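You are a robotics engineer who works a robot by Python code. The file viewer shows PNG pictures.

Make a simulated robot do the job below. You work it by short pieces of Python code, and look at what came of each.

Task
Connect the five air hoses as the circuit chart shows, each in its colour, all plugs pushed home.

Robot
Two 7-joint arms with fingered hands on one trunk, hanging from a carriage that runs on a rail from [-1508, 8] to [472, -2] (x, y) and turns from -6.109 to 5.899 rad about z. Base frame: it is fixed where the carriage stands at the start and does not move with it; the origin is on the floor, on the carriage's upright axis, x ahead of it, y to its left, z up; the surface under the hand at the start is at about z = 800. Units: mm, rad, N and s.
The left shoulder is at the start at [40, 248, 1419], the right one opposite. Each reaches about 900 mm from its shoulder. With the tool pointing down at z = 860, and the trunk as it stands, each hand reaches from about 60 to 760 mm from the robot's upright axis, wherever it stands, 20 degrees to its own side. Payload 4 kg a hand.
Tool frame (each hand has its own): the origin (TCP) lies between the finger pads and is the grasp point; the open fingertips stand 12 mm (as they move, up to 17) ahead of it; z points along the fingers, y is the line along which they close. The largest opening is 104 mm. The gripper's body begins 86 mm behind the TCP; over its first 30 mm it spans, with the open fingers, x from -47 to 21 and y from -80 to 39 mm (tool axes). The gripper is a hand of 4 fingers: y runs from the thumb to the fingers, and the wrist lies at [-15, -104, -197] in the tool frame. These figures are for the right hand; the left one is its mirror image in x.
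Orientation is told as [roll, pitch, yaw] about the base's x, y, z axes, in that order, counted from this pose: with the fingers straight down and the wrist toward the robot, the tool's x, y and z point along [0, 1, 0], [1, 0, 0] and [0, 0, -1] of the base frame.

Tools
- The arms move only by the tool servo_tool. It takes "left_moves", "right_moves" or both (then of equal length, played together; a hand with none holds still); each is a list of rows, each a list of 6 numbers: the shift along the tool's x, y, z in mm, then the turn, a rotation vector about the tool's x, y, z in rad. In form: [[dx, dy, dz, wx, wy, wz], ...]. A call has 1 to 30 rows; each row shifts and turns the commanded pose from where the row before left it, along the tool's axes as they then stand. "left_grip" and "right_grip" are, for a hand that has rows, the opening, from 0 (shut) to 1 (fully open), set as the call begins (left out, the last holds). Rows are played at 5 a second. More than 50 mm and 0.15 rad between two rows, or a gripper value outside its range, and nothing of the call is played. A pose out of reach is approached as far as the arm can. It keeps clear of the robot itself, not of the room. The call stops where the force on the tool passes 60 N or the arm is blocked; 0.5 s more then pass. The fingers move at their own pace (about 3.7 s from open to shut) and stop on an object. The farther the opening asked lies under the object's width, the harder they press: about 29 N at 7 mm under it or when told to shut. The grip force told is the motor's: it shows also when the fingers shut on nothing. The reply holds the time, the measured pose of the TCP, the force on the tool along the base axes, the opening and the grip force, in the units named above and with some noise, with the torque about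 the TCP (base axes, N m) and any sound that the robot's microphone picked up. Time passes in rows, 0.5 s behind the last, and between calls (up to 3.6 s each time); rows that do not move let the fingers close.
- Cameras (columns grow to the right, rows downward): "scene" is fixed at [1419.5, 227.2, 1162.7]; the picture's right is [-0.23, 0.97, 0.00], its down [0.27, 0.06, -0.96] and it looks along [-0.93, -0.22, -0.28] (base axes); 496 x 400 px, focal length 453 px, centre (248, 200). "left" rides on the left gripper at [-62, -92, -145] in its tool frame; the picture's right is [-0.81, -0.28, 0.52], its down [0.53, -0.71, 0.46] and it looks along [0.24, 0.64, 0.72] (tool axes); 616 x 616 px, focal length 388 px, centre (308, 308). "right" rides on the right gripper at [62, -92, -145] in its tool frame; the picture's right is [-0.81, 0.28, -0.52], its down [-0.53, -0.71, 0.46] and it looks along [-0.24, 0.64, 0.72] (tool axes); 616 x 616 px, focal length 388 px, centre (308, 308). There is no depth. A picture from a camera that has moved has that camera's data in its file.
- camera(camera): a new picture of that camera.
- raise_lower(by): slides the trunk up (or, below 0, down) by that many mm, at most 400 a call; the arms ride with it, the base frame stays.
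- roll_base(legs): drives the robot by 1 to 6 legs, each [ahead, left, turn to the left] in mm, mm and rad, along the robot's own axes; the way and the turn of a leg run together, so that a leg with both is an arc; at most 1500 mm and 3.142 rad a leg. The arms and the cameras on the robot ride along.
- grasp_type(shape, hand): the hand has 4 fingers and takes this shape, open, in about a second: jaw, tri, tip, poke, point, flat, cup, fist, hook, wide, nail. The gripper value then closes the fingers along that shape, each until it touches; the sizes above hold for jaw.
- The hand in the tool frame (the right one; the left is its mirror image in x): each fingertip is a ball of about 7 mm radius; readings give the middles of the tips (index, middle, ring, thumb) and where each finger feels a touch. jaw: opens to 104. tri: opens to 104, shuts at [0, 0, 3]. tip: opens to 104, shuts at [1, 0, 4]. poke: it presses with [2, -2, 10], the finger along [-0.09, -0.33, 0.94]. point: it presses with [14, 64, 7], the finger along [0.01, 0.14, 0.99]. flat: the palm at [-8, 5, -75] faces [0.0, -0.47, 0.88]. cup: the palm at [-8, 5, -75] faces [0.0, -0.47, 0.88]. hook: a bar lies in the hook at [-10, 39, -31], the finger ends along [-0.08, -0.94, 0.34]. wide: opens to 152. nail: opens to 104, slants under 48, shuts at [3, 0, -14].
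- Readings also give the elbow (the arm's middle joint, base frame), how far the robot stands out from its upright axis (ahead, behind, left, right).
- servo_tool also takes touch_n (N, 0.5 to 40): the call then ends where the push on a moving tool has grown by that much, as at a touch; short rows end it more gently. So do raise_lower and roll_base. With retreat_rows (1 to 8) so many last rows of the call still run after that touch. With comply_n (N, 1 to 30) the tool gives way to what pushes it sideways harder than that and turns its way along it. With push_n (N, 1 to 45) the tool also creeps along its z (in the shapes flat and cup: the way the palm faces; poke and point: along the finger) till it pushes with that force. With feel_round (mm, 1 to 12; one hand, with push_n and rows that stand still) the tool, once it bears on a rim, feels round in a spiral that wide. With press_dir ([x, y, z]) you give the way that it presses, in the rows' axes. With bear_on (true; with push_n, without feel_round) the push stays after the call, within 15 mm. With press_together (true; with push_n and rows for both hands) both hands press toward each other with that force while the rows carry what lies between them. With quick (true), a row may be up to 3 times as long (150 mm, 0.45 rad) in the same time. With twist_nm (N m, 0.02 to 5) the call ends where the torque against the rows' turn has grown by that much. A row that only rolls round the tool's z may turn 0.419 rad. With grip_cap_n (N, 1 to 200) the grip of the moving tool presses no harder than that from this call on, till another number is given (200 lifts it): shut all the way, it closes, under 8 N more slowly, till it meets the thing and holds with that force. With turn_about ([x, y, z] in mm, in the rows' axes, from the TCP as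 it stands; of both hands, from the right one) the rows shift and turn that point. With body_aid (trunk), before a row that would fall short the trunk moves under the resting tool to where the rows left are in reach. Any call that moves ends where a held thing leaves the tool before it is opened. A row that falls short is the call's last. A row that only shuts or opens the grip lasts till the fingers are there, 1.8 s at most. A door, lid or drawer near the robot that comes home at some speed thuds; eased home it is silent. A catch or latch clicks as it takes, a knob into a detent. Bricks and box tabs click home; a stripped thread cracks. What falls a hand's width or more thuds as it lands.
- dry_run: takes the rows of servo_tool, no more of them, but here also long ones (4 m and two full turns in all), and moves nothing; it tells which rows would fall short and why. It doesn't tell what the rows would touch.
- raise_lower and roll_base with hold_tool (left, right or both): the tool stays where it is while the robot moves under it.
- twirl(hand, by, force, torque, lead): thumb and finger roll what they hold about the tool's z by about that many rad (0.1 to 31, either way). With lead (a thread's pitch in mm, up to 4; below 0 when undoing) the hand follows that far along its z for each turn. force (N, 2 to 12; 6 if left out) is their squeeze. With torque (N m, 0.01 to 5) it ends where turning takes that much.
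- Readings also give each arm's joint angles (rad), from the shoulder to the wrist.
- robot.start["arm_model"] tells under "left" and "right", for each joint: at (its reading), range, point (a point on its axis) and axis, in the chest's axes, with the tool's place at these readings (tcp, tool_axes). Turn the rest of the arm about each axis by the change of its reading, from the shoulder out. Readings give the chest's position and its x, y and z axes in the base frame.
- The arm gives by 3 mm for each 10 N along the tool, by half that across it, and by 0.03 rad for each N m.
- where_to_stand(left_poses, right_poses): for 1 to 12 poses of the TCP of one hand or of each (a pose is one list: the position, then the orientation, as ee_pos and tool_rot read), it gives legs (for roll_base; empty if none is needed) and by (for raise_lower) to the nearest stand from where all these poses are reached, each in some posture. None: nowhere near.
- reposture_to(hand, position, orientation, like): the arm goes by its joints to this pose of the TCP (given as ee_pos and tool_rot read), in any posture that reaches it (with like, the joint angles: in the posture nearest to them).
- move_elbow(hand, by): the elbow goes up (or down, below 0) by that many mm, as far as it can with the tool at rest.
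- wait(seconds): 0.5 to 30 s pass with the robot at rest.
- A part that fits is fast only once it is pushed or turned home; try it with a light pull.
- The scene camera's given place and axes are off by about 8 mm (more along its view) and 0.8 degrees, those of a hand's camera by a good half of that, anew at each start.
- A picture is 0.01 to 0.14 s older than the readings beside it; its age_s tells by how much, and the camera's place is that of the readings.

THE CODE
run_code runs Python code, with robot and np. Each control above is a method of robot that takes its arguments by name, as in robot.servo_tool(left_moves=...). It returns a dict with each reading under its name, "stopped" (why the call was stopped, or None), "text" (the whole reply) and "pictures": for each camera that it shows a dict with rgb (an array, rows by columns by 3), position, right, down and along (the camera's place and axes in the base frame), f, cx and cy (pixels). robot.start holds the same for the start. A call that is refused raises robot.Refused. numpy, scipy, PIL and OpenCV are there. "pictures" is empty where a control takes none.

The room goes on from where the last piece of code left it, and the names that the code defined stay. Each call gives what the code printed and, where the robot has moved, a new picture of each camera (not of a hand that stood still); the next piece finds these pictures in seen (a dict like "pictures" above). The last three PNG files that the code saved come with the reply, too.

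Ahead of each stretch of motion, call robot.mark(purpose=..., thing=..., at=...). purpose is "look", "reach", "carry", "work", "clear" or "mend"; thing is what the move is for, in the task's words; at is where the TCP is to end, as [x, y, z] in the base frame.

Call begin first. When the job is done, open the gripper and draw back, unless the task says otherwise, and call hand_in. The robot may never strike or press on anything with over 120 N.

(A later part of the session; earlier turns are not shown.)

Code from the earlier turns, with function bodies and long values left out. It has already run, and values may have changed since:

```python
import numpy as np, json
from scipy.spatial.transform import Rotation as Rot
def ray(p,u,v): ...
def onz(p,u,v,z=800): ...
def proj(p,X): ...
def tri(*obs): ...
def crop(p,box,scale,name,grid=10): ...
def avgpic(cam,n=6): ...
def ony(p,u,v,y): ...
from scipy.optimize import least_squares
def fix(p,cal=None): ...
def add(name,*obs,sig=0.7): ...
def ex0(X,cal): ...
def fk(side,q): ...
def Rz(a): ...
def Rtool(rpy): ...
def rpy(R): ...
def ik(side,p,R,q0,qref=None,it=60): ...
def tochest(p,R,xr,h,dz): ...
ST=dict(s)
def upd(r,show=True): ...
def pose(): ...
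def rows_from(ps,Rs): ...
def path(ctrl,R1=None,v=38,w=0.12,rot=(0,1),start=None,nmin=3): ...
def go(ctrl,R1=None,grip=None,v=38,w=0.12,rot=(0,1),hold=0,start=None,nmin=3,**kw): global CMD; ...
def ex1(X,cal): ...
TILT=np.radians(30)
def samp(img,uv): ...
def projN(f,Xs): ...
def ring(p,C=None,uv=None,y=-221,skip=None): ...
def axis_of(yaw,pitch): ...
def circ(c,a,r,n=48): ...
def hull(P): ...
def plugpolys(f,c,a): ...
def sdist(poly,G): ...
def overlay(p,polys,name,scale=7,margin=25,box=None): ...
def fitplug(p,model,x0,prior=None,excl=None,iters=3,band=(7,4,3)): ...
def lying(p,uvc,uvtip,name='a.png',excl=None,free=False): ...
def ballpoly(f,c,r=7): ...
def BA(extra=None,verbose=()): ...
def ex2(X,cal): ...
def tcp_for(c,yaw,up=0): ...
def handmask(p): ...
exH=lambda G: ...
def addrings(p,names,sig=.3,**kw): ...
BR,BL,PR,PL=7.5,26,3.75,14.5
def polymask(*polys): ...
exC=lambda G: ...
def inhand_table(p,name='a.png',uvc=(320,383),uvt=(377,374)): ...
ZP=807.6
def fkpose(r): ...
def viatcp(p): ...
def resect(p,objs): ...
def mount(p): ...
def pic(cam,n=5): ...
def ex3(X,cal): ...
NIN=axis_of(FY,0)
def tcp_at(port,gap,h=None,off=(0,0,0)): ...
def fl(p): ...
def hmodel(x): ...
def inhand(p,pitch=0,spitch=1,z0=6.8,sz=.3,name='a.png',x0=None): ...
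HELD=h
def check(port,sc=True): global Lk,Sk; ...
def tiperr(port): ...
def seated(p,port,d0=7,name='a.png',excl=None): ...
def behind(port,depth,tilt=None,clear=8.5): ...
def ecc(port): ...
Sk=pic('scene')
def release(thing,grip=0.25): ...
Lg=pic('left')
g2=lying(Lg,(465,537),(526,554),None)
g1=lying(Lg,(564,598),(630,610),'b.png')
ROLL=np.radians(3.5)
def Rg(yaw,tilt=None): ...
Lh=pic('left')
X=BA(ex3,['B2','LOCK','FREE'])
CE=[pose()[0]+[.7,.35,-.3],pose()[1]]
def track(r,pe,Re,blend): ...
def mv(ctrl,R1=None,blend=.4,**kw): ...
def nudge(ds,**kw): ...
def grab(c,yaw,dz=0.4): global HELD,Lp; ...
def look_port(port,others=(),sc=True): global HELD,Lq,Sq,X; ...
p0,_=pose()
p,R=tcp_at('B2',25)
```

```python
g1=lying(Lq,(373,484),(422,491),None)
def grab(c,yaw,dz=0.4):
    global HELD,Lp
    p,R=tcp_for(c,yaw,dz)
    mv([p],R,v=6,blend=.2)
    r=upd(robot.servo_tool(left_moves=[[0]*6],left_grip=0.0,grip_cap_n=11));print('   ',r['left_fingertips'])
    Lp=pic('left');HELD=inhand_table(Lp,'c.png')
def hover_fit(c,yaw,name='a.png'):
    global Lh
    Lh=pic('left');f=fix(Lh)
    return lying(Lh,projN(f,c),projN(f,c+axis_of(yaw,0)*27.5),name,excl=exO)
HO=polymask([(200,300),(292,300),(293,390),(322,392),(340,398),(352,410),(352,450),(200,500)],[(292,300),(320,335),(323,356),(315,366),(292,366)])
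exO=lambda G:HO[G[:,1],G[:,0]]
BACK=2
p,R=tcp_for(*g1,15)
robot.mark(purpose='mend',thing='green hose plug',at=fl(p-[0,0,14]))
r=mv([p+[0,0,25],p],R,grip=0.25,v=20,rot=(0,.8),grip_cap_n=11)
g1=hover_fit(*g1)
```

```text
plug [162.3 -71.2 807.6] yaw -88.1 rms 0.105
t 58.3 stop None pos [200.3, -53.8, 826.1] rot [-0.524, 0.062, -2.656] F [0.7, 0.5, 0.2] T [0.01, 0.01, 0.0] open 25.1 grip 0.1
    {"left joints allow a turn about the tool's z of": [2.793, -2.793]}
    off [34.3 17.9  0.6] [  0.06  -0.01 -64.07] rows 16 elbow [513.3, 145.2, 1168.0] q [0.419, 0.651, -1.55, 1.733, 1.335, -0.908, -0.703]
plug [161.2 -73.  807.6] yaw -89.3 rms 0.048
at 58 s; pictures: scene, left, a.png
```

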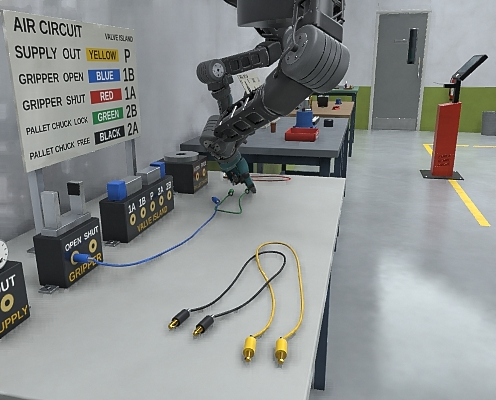

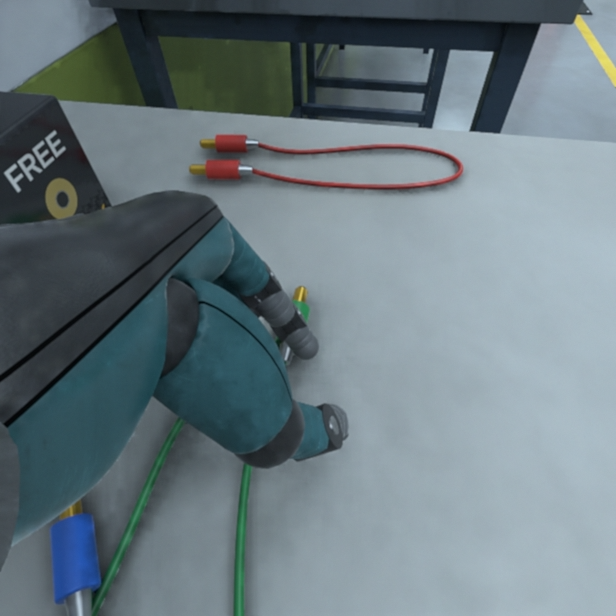

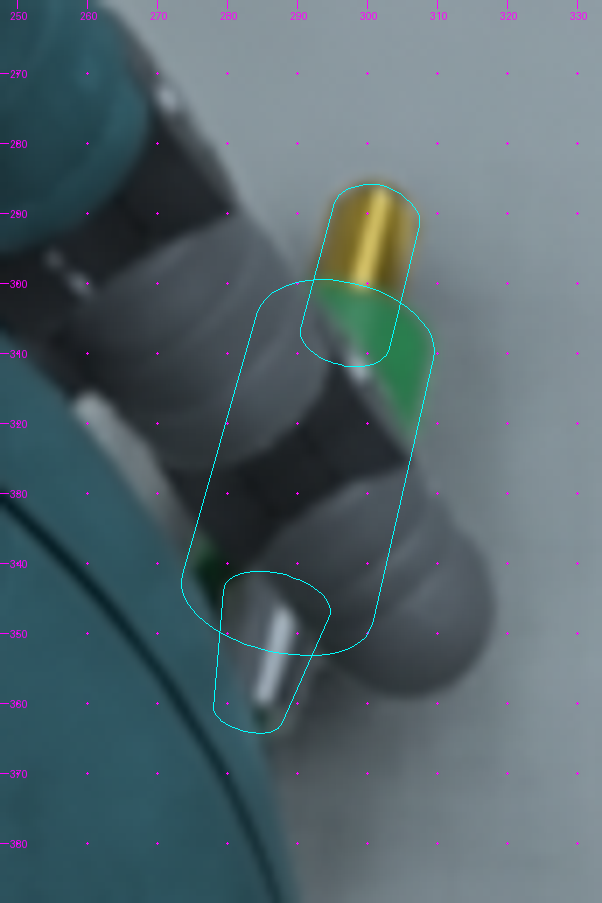

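```python
def track(r,pe,Re,blend):
    p,R=pose()
    if r['stopped']: CE[0],CE[1]=p,R
    else: CE[0]=pe+blend*(p-pe);CE[1]=Rot.from_rotvec(blend*Rot.from_matrix(R@Re.T).as_rotvec()).as_matrix()@Re
def mv(ctrl,R1=None,blend=.4,**kw):
    p,R=pose();assert np.linalg.norm(p-CE[0])<14 and Rot.from_matrix(R@CE[1].T).magnitude()<.05,('tracker off',p-CE[0])
    r=go(ctrl,R1,start=(CE[0].copy(),CE[1].copy()),**kw);track(r,*CMD,blend)
    if r['stopped']: raise RuntimeError(r['stopped'])
    return r
CE=list(pose())
p,R=tcp_for(*g1,12)
robot.mark(purpose='mend',thing='green hose plug',at=fl(p-[0,0,11]))
r=mv([p+[8,3,10],p],R,v=20,rot=(0,.85),blend=.6)
g1=hover_fit(*g1)
```

```text
t 61.2 stop None pos [164.1, -72.3, 822.4] rot [-0.522, 0.066, -1.557] F [-0.1, -0.3, 0.1] T [0.02, -0.02, -0.01] open 29.0 grip 0.1
    {"left joints allow a turn about the tool's z of": [5.236, -1.222]}
    off [-0.8  1.3 -0.1] [ 0.28 -0.09  0.1 ] rows 12 elbow [406.9, 300.2, 1166.7] q [-0.353, 0.696, -0.997, 1.915, 0.321, -0.421, 0.436]
plug [159.8 -72.7 807.6] yaw -87.3 rms 0.078
at 61 s; pictures: scene, left, a.png
```

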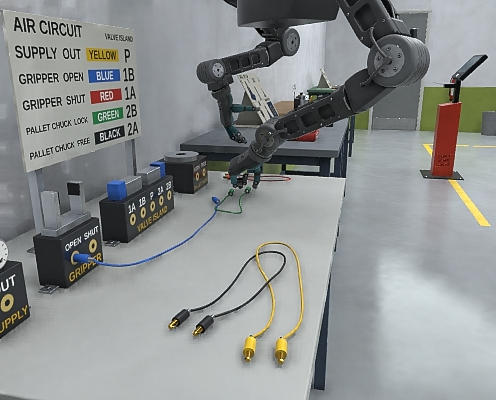

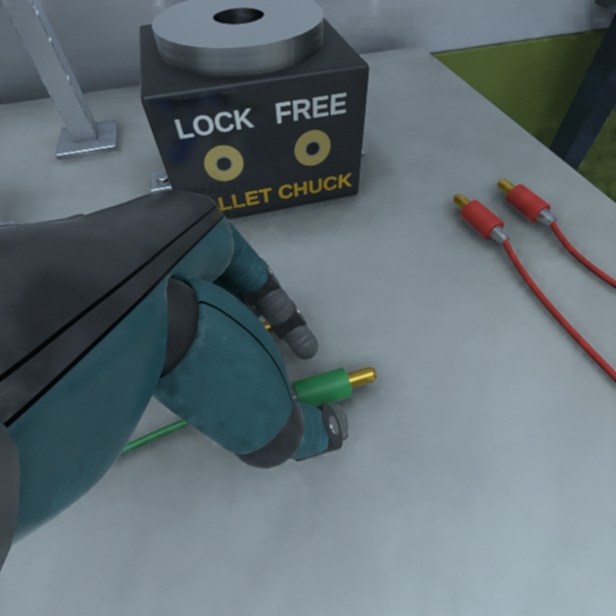

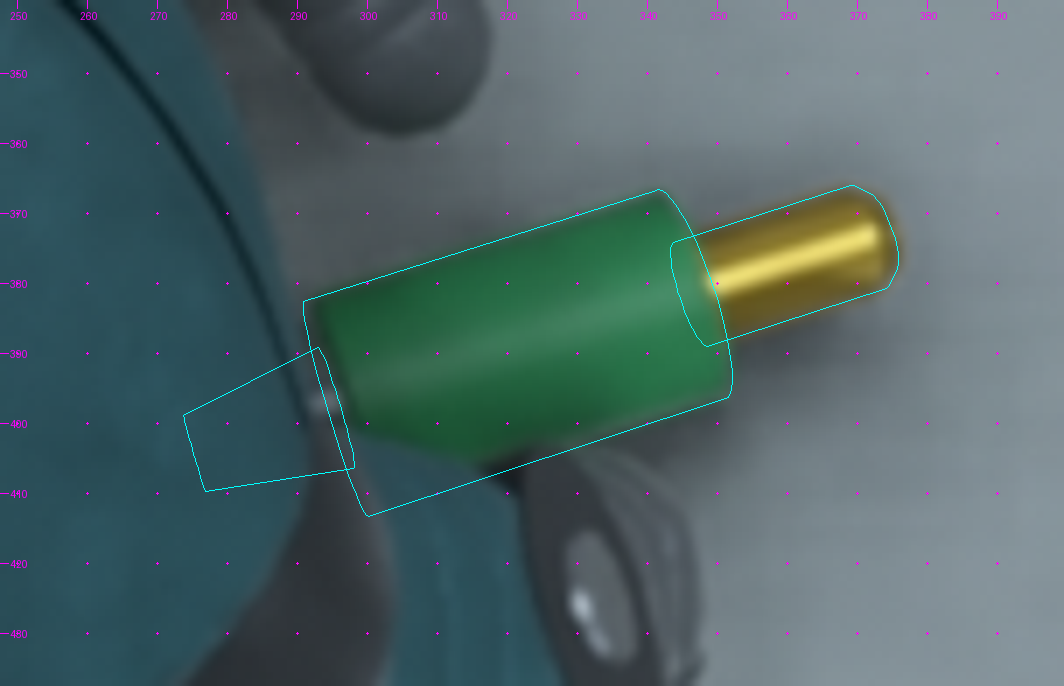

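```python
grab(*g1,dz=0.8)
robot.mark(purpose='carry',thing='green hose plug',at=fl(tcp_at('B2',25)[0]))
r=mv([CE[0]+[0,0,22]],None,v=8);print(r['left_fingertips'])
Lk=pic('left');z0=HELD[0][0]*.577+HELD[0][2];h=inhand(Lk,0,.3,z0=z0)
```

```text
t 62.6 stop None pos [162.9, -75.3, 812.1] rot [-0.525, 0.053, -1.521] F [0.4, -0.2, 5.8] T [-0.1, 0.01, 0.01] open 26.2 grip 0.0
    {'left_touch': [[5.0, 21.1, 11.2], None, None, None], "left joints allow a turn about the tool's z of": [5.236, -1.222]}
    off [-0.6 -2.1  0.8] [-0.47  0.06  0.15] rows 4 elbow [396.2, 303.9, 1160.4] q [-0.379, 0.665, -0.97, 1.876, 0.293, -0.38, 0.45]
t 64.1 stop None pos [164.0, -75.0, 812.6] rot [-0.523, 0.059, -1.521] F [1.1, -0.2, 3.2] T [0.02, 0.04, 0.02] open 10.7 grip 11.9
    {'left_mean force': [0.27, -1.1, 4.72], 'left_touch': [[-1.5, 4.8, 4.2], None, None, [-0.4, -9.2, 4.4]], 'right_mean force': [-0.16, 0.0, -0.04], "left joints allow a turn about the tool's z of": [5.236, -1.222]}
    [[-2.1, 9.5, 4.7], [7.5, -3.1, -51.6], [24.5, -7.3, -60.3], [0.5, -14.0, 2.9]]
plug [159.8 -72.8 807.6] yaw -89.5 rms 0.092
in hand [-0.99 -2.11  6.5 ] [-0.864 -0.042  0.501]
t 65.4 stop None pos [165.7, -74.5, 831.2] rot [-0.52, 0.063, -1.522] F [-0.3, -0.1, -1.1] T [-0.02, 0.01, -0.02] open 9.8 grip 5.1
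    {'left_touch': [[-0.1, 6.2, 5.2], None, None, [-0.1, -9.0, 3.8]], "left joints allow a turn about the tool's z of": [5.236, -1.222]}
    off [ 2.3 -0.9 -2.3] [ 0.21 -0.21  0.05] rows 5 elbow [395.4, 308.5, 1170.7] q [-0.408, 0.689, -0.948, 1.953, 0.276, -0.435, 0.464]
[[-1.3, 10.6, 3.4], [7.7, -2.6, -57.9], [24.9, -5.0, -64.9], [0.5, -14.0, 2.9]]
in hand [-0.4  -2.31  6.23] yaw,pitch [-0.7  0. ] tip [-24.2   -2.65  19.99] rms 0.095
at 65 s; pictures: scene, left, c.png, a.png
```

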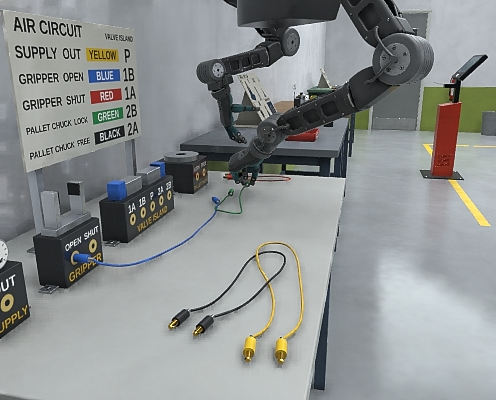

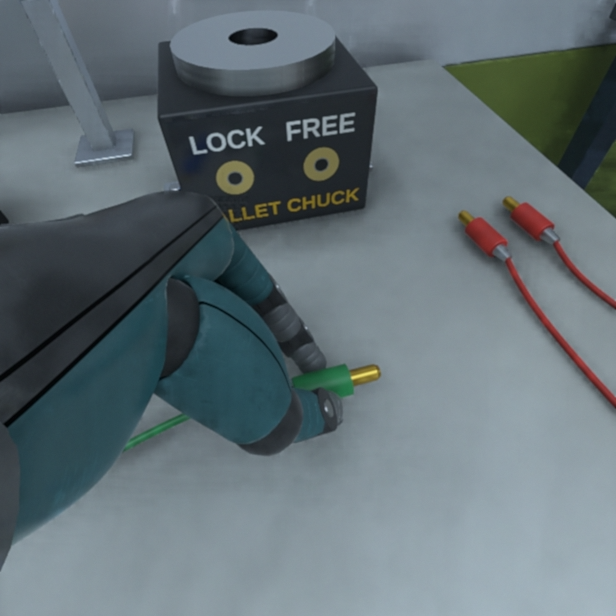

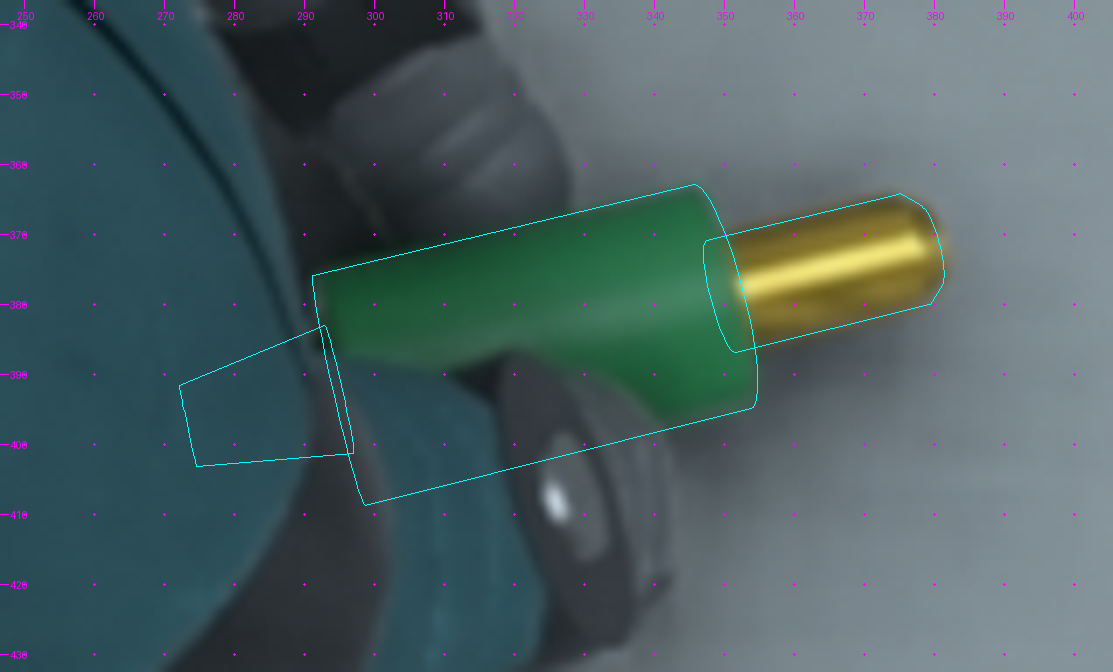

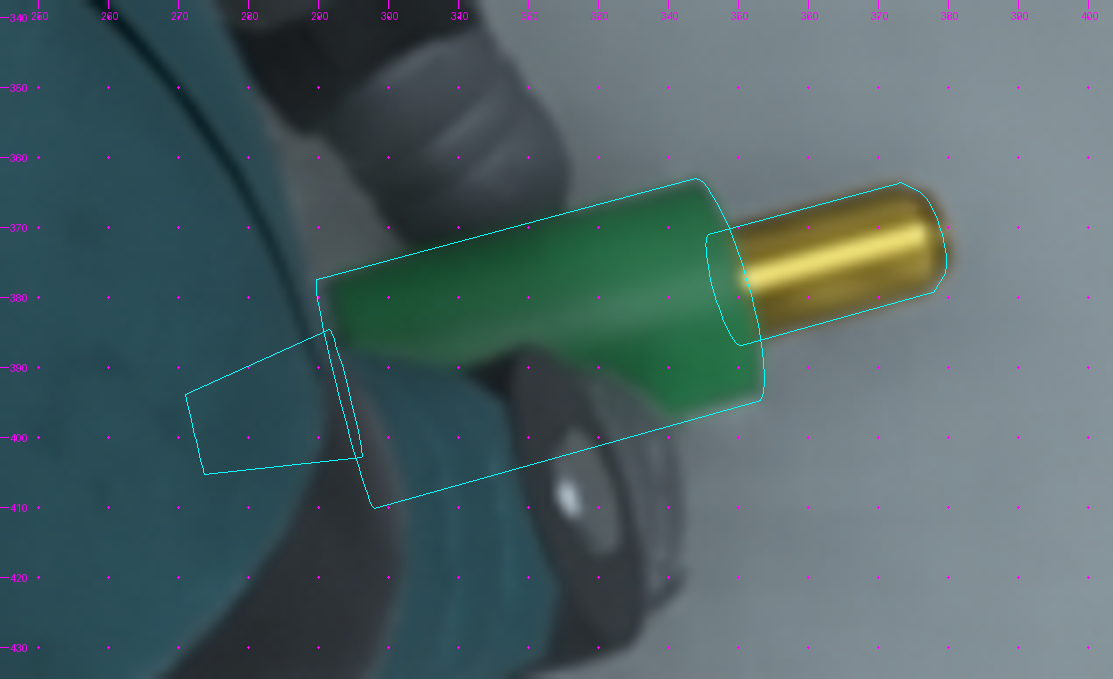

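```python
HELD=h
p0=CE[0];p,R=tcp_at('B2',25)
robot.mark(purpose='carry',thing='green hose plug',at=fl(p))
r=mv([p0+[5,0,55],[330,-40,925],[520,-50,895],p+[20,45,5],p],R,v=36,rot=(.05,.7))
look_port('B2',['A2','P'])
```

```text
t 69.9 stop None pos [386.5, -164.8, 851.8] rot [-0.529, 0.063, 0.006] F [-0.1, -0.2, -0.4] T [0.01, -0.01, -0.01] open 10.7 grip 5.4
    {'left_touch': [[-1.3, 6.2, 5.1], None, None, [-0.1, -7.9, 3.7]], "left joints allow a turn about the tool's z of": [3.142, -0.524]}
    off [-0.5  1.2  2.2] [-0.32  0.11 -0.09] rows 20 elbow [229.4, 273.4, 1140.5] q [-0.618, 0.148, -0.443, 1.925, -0.834, -0.833, 1.927]
B2 [427.3 355.9] [ 0.4 -0.   2. ] (np.float64(12.23), 72, 0.1)
A2 [387.8 284.7] [ 0.3 -0.   1.8] (np.float64(12.28), 72, 0.13)
P [357.6 230.2] [ 0.3 -0.   1.7] (np.float64(12.3), 72, 0.15)
scene [ 7.9 -0.7 11.3] [-0.39 -0.34  0.04] sd [1.4 1.3 1.4] [0.06 0.07 0.14]
left [-3.2  2.6  4.4] [0.08 0.25 0.36] sd [0.4 0.6 0.6] [0.07 0.06 0.05]
right [ 2.7  3.8 -1.4] [ 0.31  0.   -0.26] sd [0.8 1.1 1. ] [0.13 0.13 0.11]
cost 37.2 known [[0.7, -0.1], [1.1, 0.2], [1.6, 1.4], [0.2, -0.2]] maxpic 2.6
B2 [ 384.5 -222.1  844.4] [0.4 0.3 0.6] [[0.1, -0.1], [-0.1, -0.1], [-0.0, 0.1], [0.1, -0.0], [-0.2, 0.0]]
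in hand [-0.68 -1.31  6.47] yaw,pitch [ 0.7 -1.3] tip [-24.18  -0.96  20.74] rms 0.102
in hand [-0.63 -1.32  6.46] yaw,pitch [ 0.1 -0. ] tip [-24.44  -1.27  20.23] rms 0.104
at 70 s; pictures: scene, left, a.png, b.png
```

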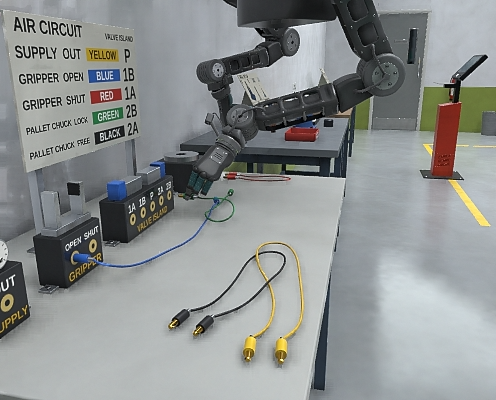

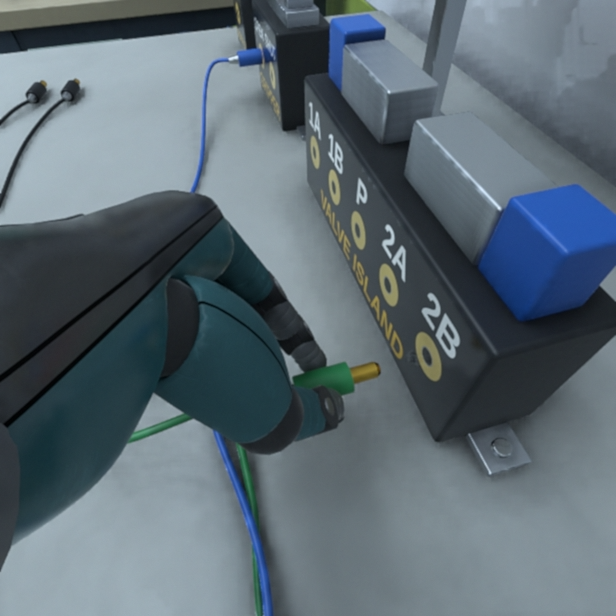

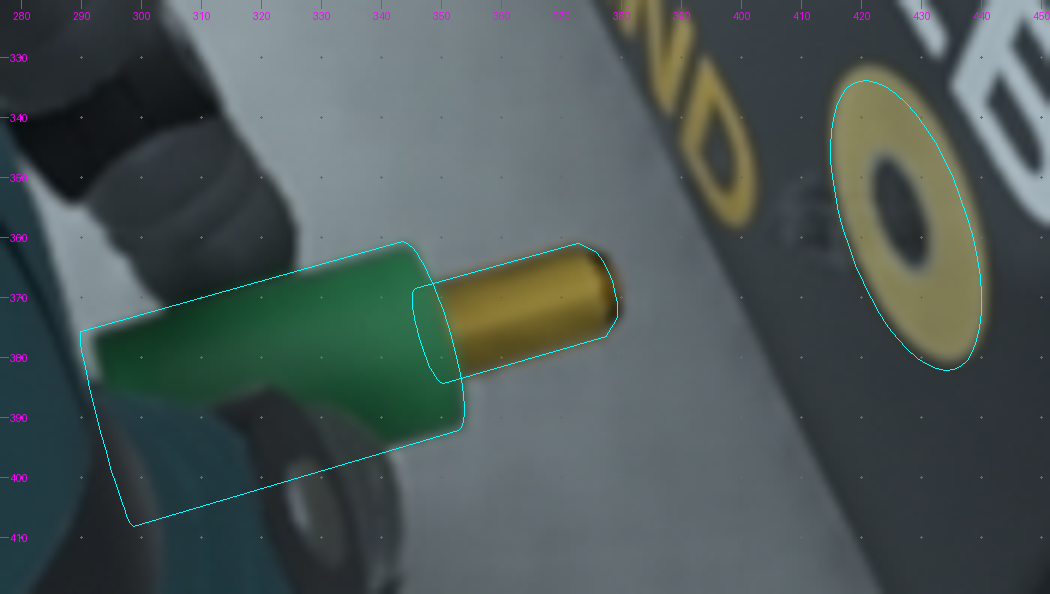

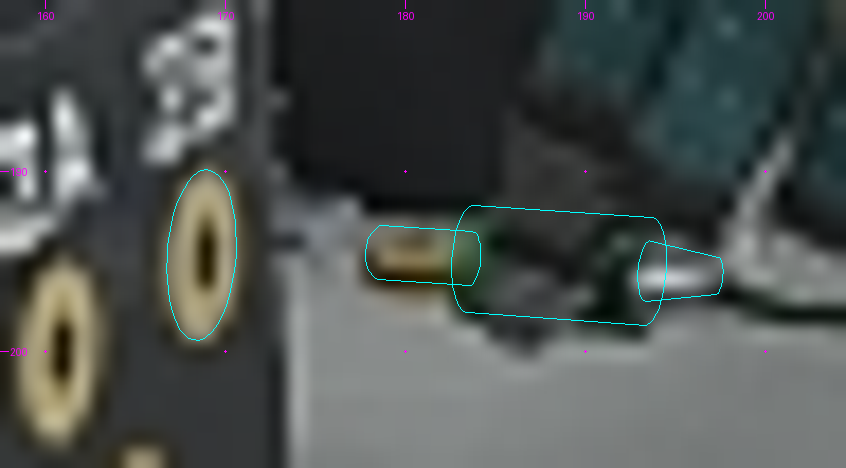

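```python
def locate(p,ports):
    f=fix(p);objs=[]
    tp,tR=p['tool'];B,Pn,_=plugpolys(f,tp+tR@HELD[0],tR@HELD[1]);Pm=hull(np.r_[Pn,Pn+[22,-6]])
    for n in ports:
        sk=lambda G:(sdist(Pm,G)<3)|(sdist(B,G)<3)
        try: o=ring(p,ring(p,X[n],skip=sk)[1],skip=sk)
        except Exception as e: continue
        if o[3]>=25 and abs(o[2]-12.2)<.7: objs.append((X[n],o[0]))
        else: print('  no ring',n,o[2:])
    if not objs: return np.zeros(3)
    Xs=np.array([o[0] for o in objs]);uv=np.array([o[1] for o in objs])
    def res(x):
        g=dict(f);R=Rot.from_rotvec(x[3:]/1000).as_matrix();g['position']=tp+x[:3]+R@(f['position']-tp)
        for k in('right','down','along'): g[k]=R@f[k]
        return np.r_[((projN(g,Xs)-uv)/.35).ravel(),x[:3]/1.0,x[3:]/1.5]
    return least_squares(res,np.zeros(6)).x[:3]
def settle(p,port,others,k=.6):
    d=locate(p,[port]+list(others));CE[0]=CMD[0]+k*(p['tool'][0]+d-CMD[0])
    print('reading corr',d.round(1),'true tip-port',(tiperr(port)+d).round(1))
def to_mouth(port,others,thing):
    settle(Lq,port,others);p,R=tcp_at(port,4);robot.mark(purpose='carry',thing=thing,at=fl(p))
    mv([p],R,v=10,nmin=2);check(port);settle(Lk,port,others)
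to_mouth('B2',['A2','P'],'green hose plug')
```

```text
reading corr [-0.5  0.2 -1. ] true tip-port [ 0.1 26.2  1.3]
t 71.1 stop None pos [387.7, -185.9, 848.5] rot [-0.52, 0.061, -0.004] F [-0.2, -0.4, -0.8] T [0.04, 0.02, 0.0] open 10.7 grip 4.8
    {'left_touch': [[-0.7, 6.9, 5.1], None, None, [-0.2, -8.4, 3.7]], "left joints allow a turn about the tool's z of": [3.316, -0.873]}
    off [ 1.4  1.  -1.1] [ 0.25 -0.01  0.13] rows 5 elbow [267.9, 261.4, 1124.1] q [-0.494, 0.225, -0.55, 1.88, -0.789, -0.937, 1.993]
tip-port [ 1.49  4.98 -1.26] tips [-0.8, 10.5, 4.0] [-0.4, -13.6, 2.6]
reading corr [-0.6 -1.2 -0.3] true tip-port [ 0.9  3.8 -1.6]
at 71 s; pictures: scene, left, a.png, b.png
```

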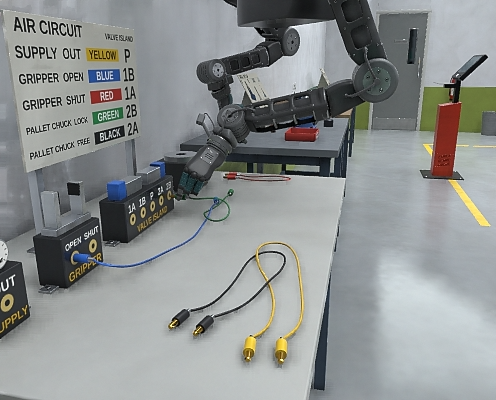

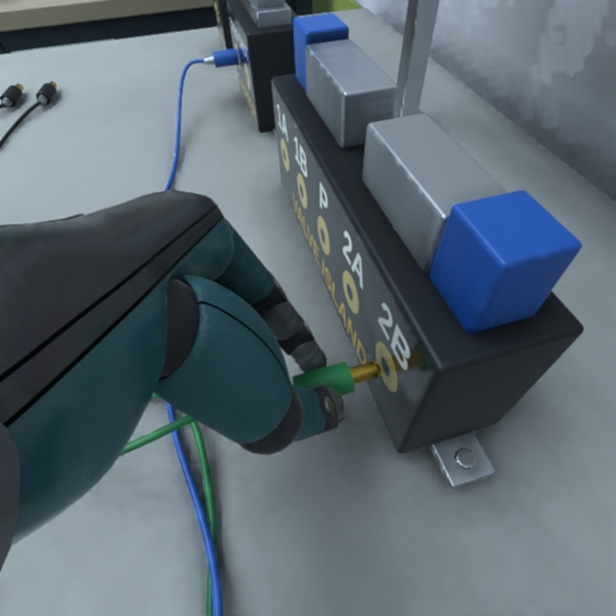

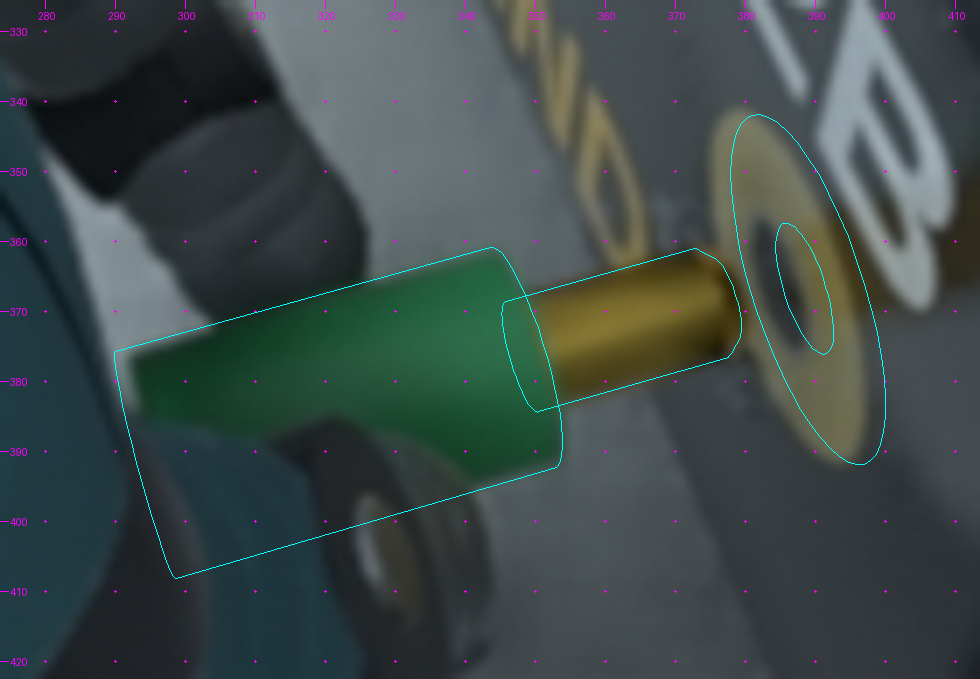

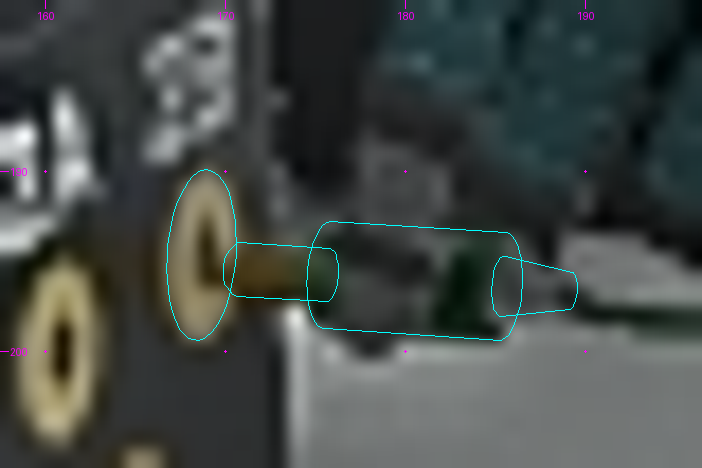

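```python
def enter(port,others,thing):
    e=tiperr(port)+locate(Lk,[port]+list(others))
    robot.mark(purpose='work',thing=thing,at=fl(tcp_at(port,-PL)[0]))
    d=e[1]+5
    r=nudge([[-e[0]*.9,-1.2,-e[2]*.9]]+[[0,-(d-1.2)/3,0]]*3,touch_n=4)
    check(port);print('true',(tiperr(port)+locate(Lk,list(others) or [port])).round(1));return r
r=enter('B2',['A2','P'],'green hose plug')
```

```text
t 72.4 stop None pos [386.4, -194.6, 850.6] rot [-0.518, 0.065, -0.004] F [1.4, 2.1, 0.4] T [0.01, -0.02, 0.01] open 10.5 grip 7.8
    {'left_touch': [[-0.6, 6.5, 5.5], None, None, [-0.5, -8.0, 4.3]], "left joints allow a turn about the tool's z of": [3.316, -0.698]}
tip-port [ 0.16 -3.7   0.78] tips [-0.8, 10.5, 4.0] [0.1, -13.5, 2.9]
true [-0.2 -3.4  0.4]
at 72 s; pictures: scene, left, a.png, b.png
```

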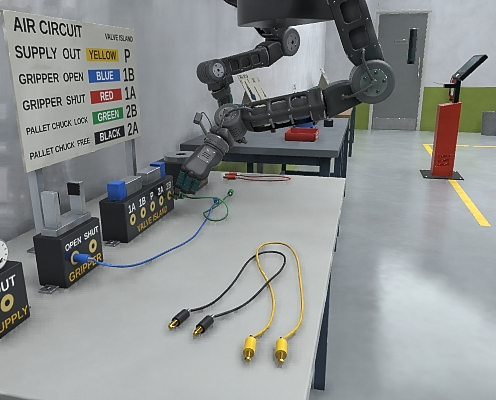

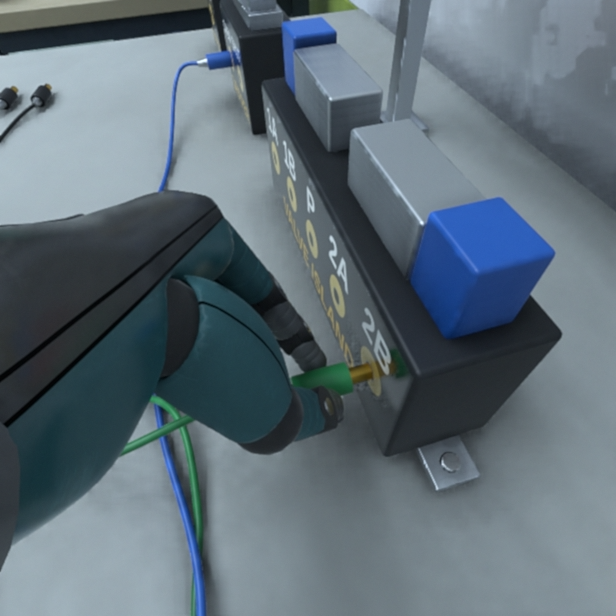

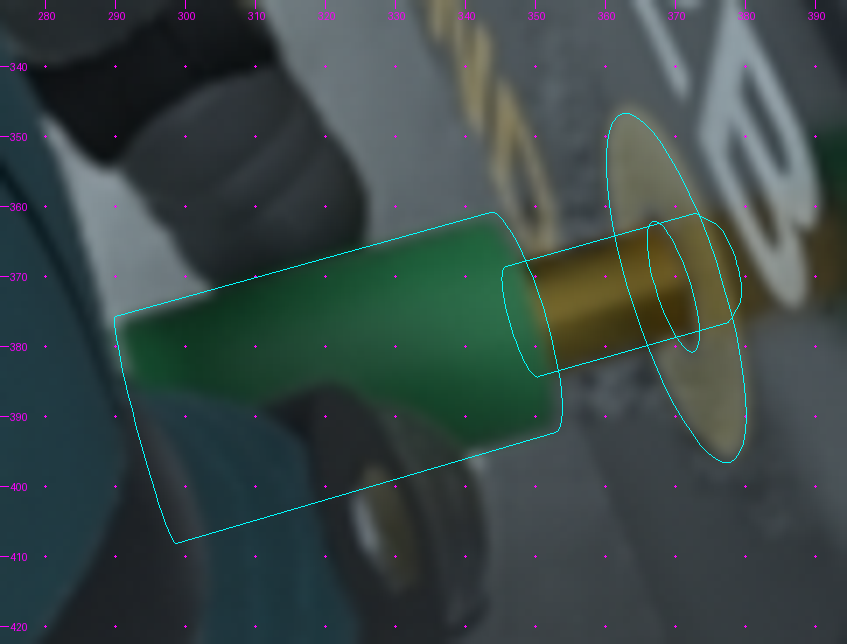

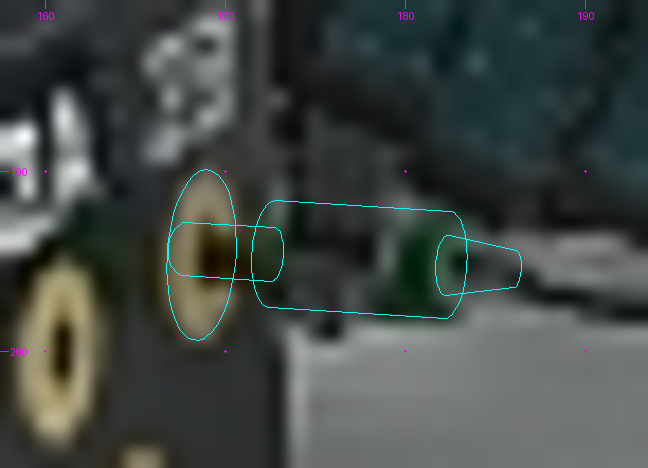

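```python
def show_seat(port):
    global Lk,Sk
    Lk=pic('left');Sk=pic('scene');seated(Lk,port,14.5);seated(Sk,port,14.5,'b.png');print('tip-port',tiperr(port).round(1),ST['left_fingertips'][0],ST['left_fingertips'][3])
r=nudge([[0,-2.3,0]]+[[-.5,-2.3,0]]*7+[[0,0,0]]*2,touch_n=20,grip_cap_n=16);ecc('B2');show_seat('B2')
```

```text
t 74.8 stop None pos [386.1, -204.7, 851.3] rot [-0.509, 0.06, 0.002] F [2.7, 14.8, 6.1] T [0.06, -0.01, 0.1] open 8.2 grip 15.6
    {'left_mean force': [2.66, 15.54, 5.52], 'left_touch': [[0.2, 7.3, 5.1], None, None, [3.7, -6.6, 2.8]], 'right_mean force': [-0.05, 0.02, 0.22], "left joints allow a turn about the tool's z of": [3.316, -0.873]}
moment at pin [72. -1. 68.] force line offset x,z [ 4.4 -4.6]
tip-port [  0.1 -13.8   1.2] [-0.9, 10.6, 3.8] [2.4, -12.1, 1.4]
at 75 s; pictures: scene, left, a.png, b.png
```

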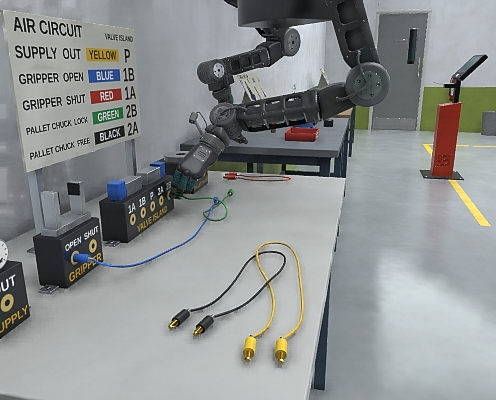

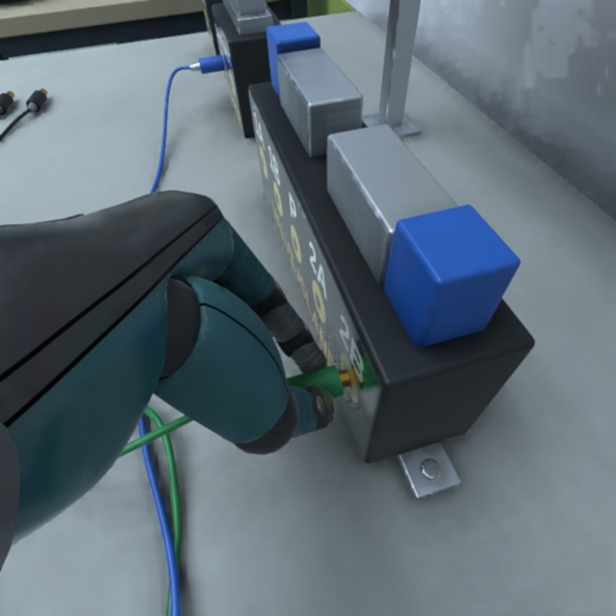

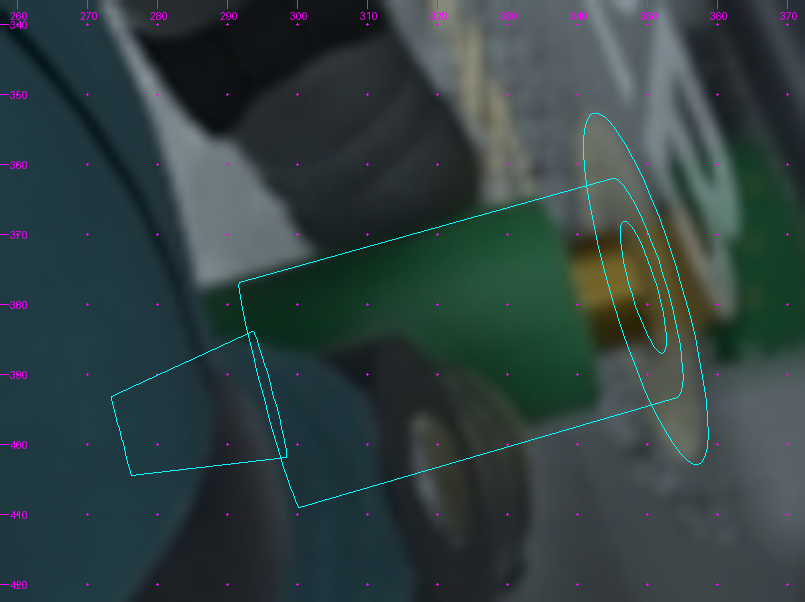

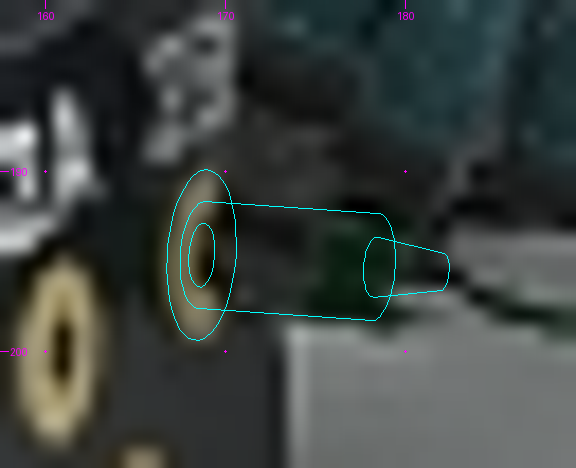

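```python
r=nudge([[-.9,0,.7]]*3+[[0,0,0]]*2);ecc('B2');show_seat('B2')
```

```text
t 75.9 stop None pos [384.6, -208.2, 852.5] rot [-0.513, 0.058, 0.003] F [5.6, 9.6, 2.6] T [0.03, -0.05, 0.09] open 8.1 grip 16.4
    {'left_mean force': [4.82, 9.94, 2.16], 'left_touch': [[-0.2, 7.0, 5.0], None, None, [3.1, -7.4, 3.2]], 'right_mean force': [-0.03, -0.14, 0.29], "left joints allow a turn about the tool's z of": [3.316, -0.873], 'heard': 'snap'}
moment at pin [-11. -11.   5.] force line offset x,z [0.5 1.1]
tip-port [ -1.4 -17.3   2.5] [-0.9, 10.9, 3.8] [1.7, -11.9, 2.1]
at 76 s; pictures: scene, left, a.png, b.png
```

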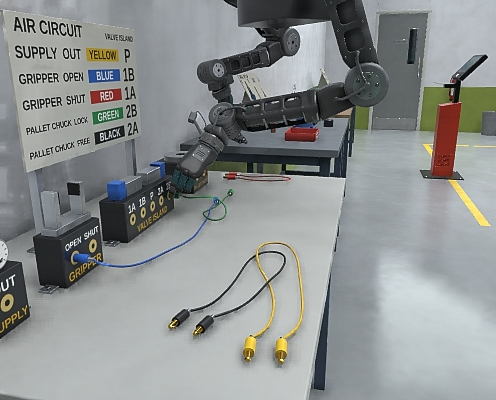

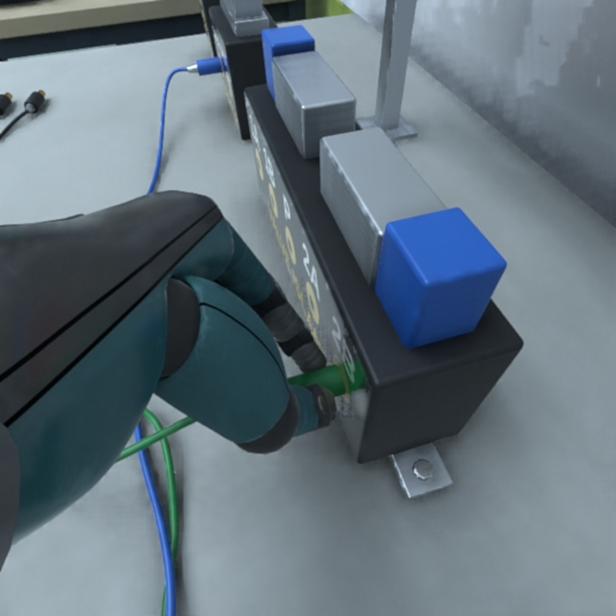

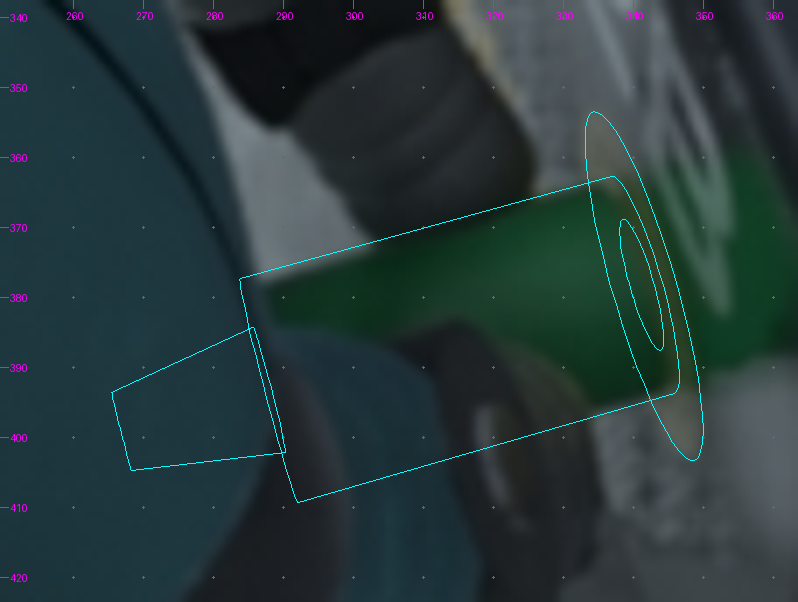

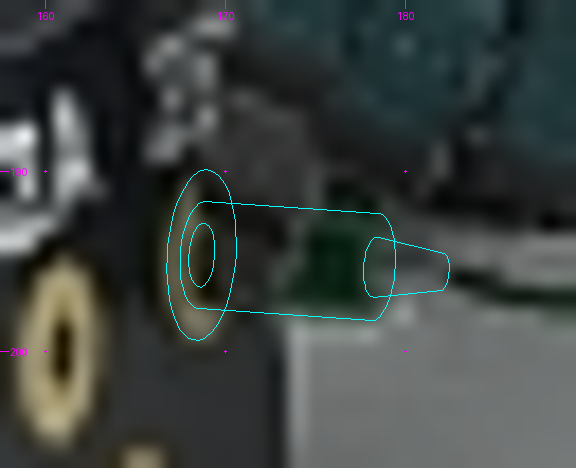

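```python
def tug(port,dx=6,dy=11.5,dz=-1.5):
    r=nudge([[dx/2,dy*.35,dz/2]]*2+[[0,dy*.3,0]]+[[0,0,0]]*3);show_seat(port);return r
r=tug('B2')
crop(Sk,(180,175,260,235),14,'c.png')
```

```text
t 77.4 stop None pos [388.0, -206.1, 852.1] rot [-0.526, 0.063, -0.003] F [-0.1, -5.5, 1.4] T [-0.01, 0.03, 0.04] open 8.3 grip 16.5
    {'left_mean force': [0.37, -3.61, 0.53], 'left_touch': [[0.1, 5.4, 4.8], None, None, [2.8, -8.2, 4.7]], 'right_mean force': [-0.13, -0.13, -0.09], "left joints allow a turn about the tool's z of": [3.316, -0.873]}
tip-port [  1.8 -15.2   2.5] [-1.3, 9.2, 4.1] [2.4, -13.4, 2.0]
at 77 s; pictures: scene, a.png, b.png, c.png
```

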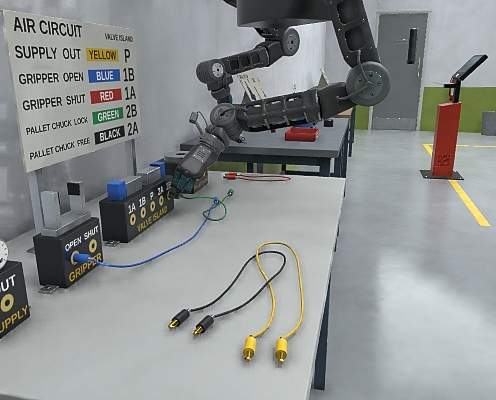

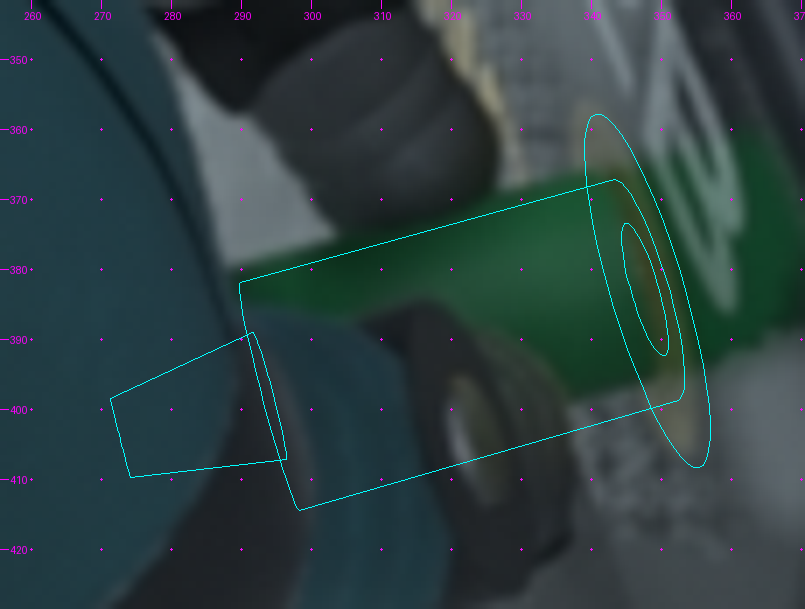

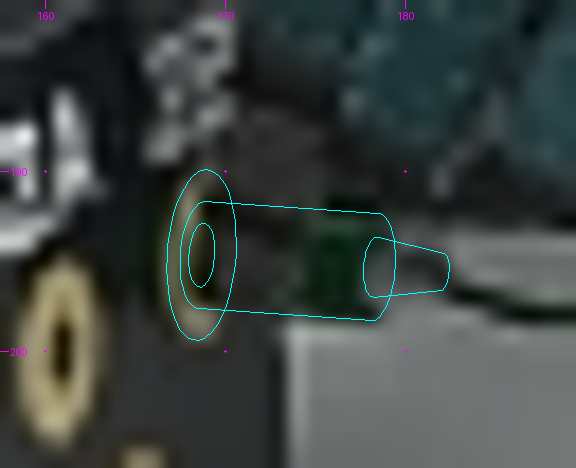

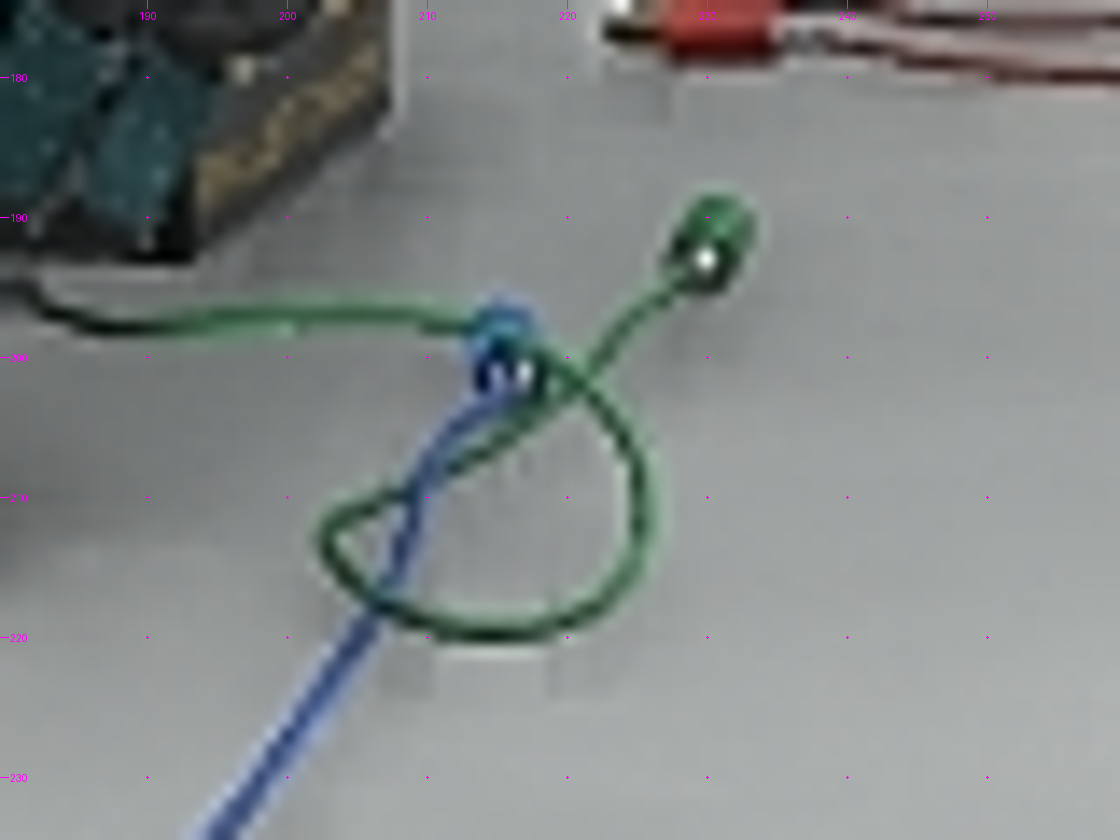

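```python
def release(thing,grip=0.22):
    p0,_=pose();robot.mark(purpose='clear',thing=thing,at=fl(p0))
    return upd(robot.servo_tool(left_moves=[[0]*6],left_grip=grip))
c=onz(fix(Sk),215.6,199.6,ZP);print(c)
r=release('green hose plug')
b1=(np.array([286,-129,ZP]),np.radians(-72))
p0=CE[0];p,R=tcp_for(*b1,20)
robot.mark(purpose='reach',thing='blue hose plug',at=fl(p-[0,0,19]))
r=mv([p0+[0,15,55],p+[5,0,55],p],R,v=30,rot=(.2,.85))
b1=hover_fit(*b1)
Sk=pic('scene');overlay(Sk,plugpolys(fix(Sk),b1[0],axis_of(b1[1],0)),'b.png',18,margin=20)
```

```text
[ 281.334 -131.621  807.6  ]
t 79.5 stop None pos [387.9, -206.3, 852.2] rot [-0.528, 0.063, -0.003] F [0.2, 1.0, 0.3] T [0.02, -0.01, -0.01] open 22.7 grip 0.1
    {'left_mean force': [0.09, -0.5, 0.06], 'right_mean force': [-0.04, 0.04, 0.14], "left joints allow a turn about the tool's z of": [3.316, -0.873]}
t 83.0 stop None pos [290.5, -129.6, 829.9] rot [-0.526, 0.055, -1.253] F [0.5, 0.1, 0.3] T [0.02, -0.01, 0.02] open 23.0 grip 0.1
    {"left joints allow a turn about the tool's z of": [5.236, -2.443]}
    off [ 0.8 -1.1 -0.6] [-0.37  0.02  0.22] rows 15 elbow [481.5, 269.5, 1188.2] q [-0.068, 0.866, -1.114, 1.899, 0.031, -0.344, 1.178]
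plug [ 284.4 -130.8  807.6] yaw -67.8 rms 0.067
at 83 s; pictures: scene, left, a.png, b.png
```

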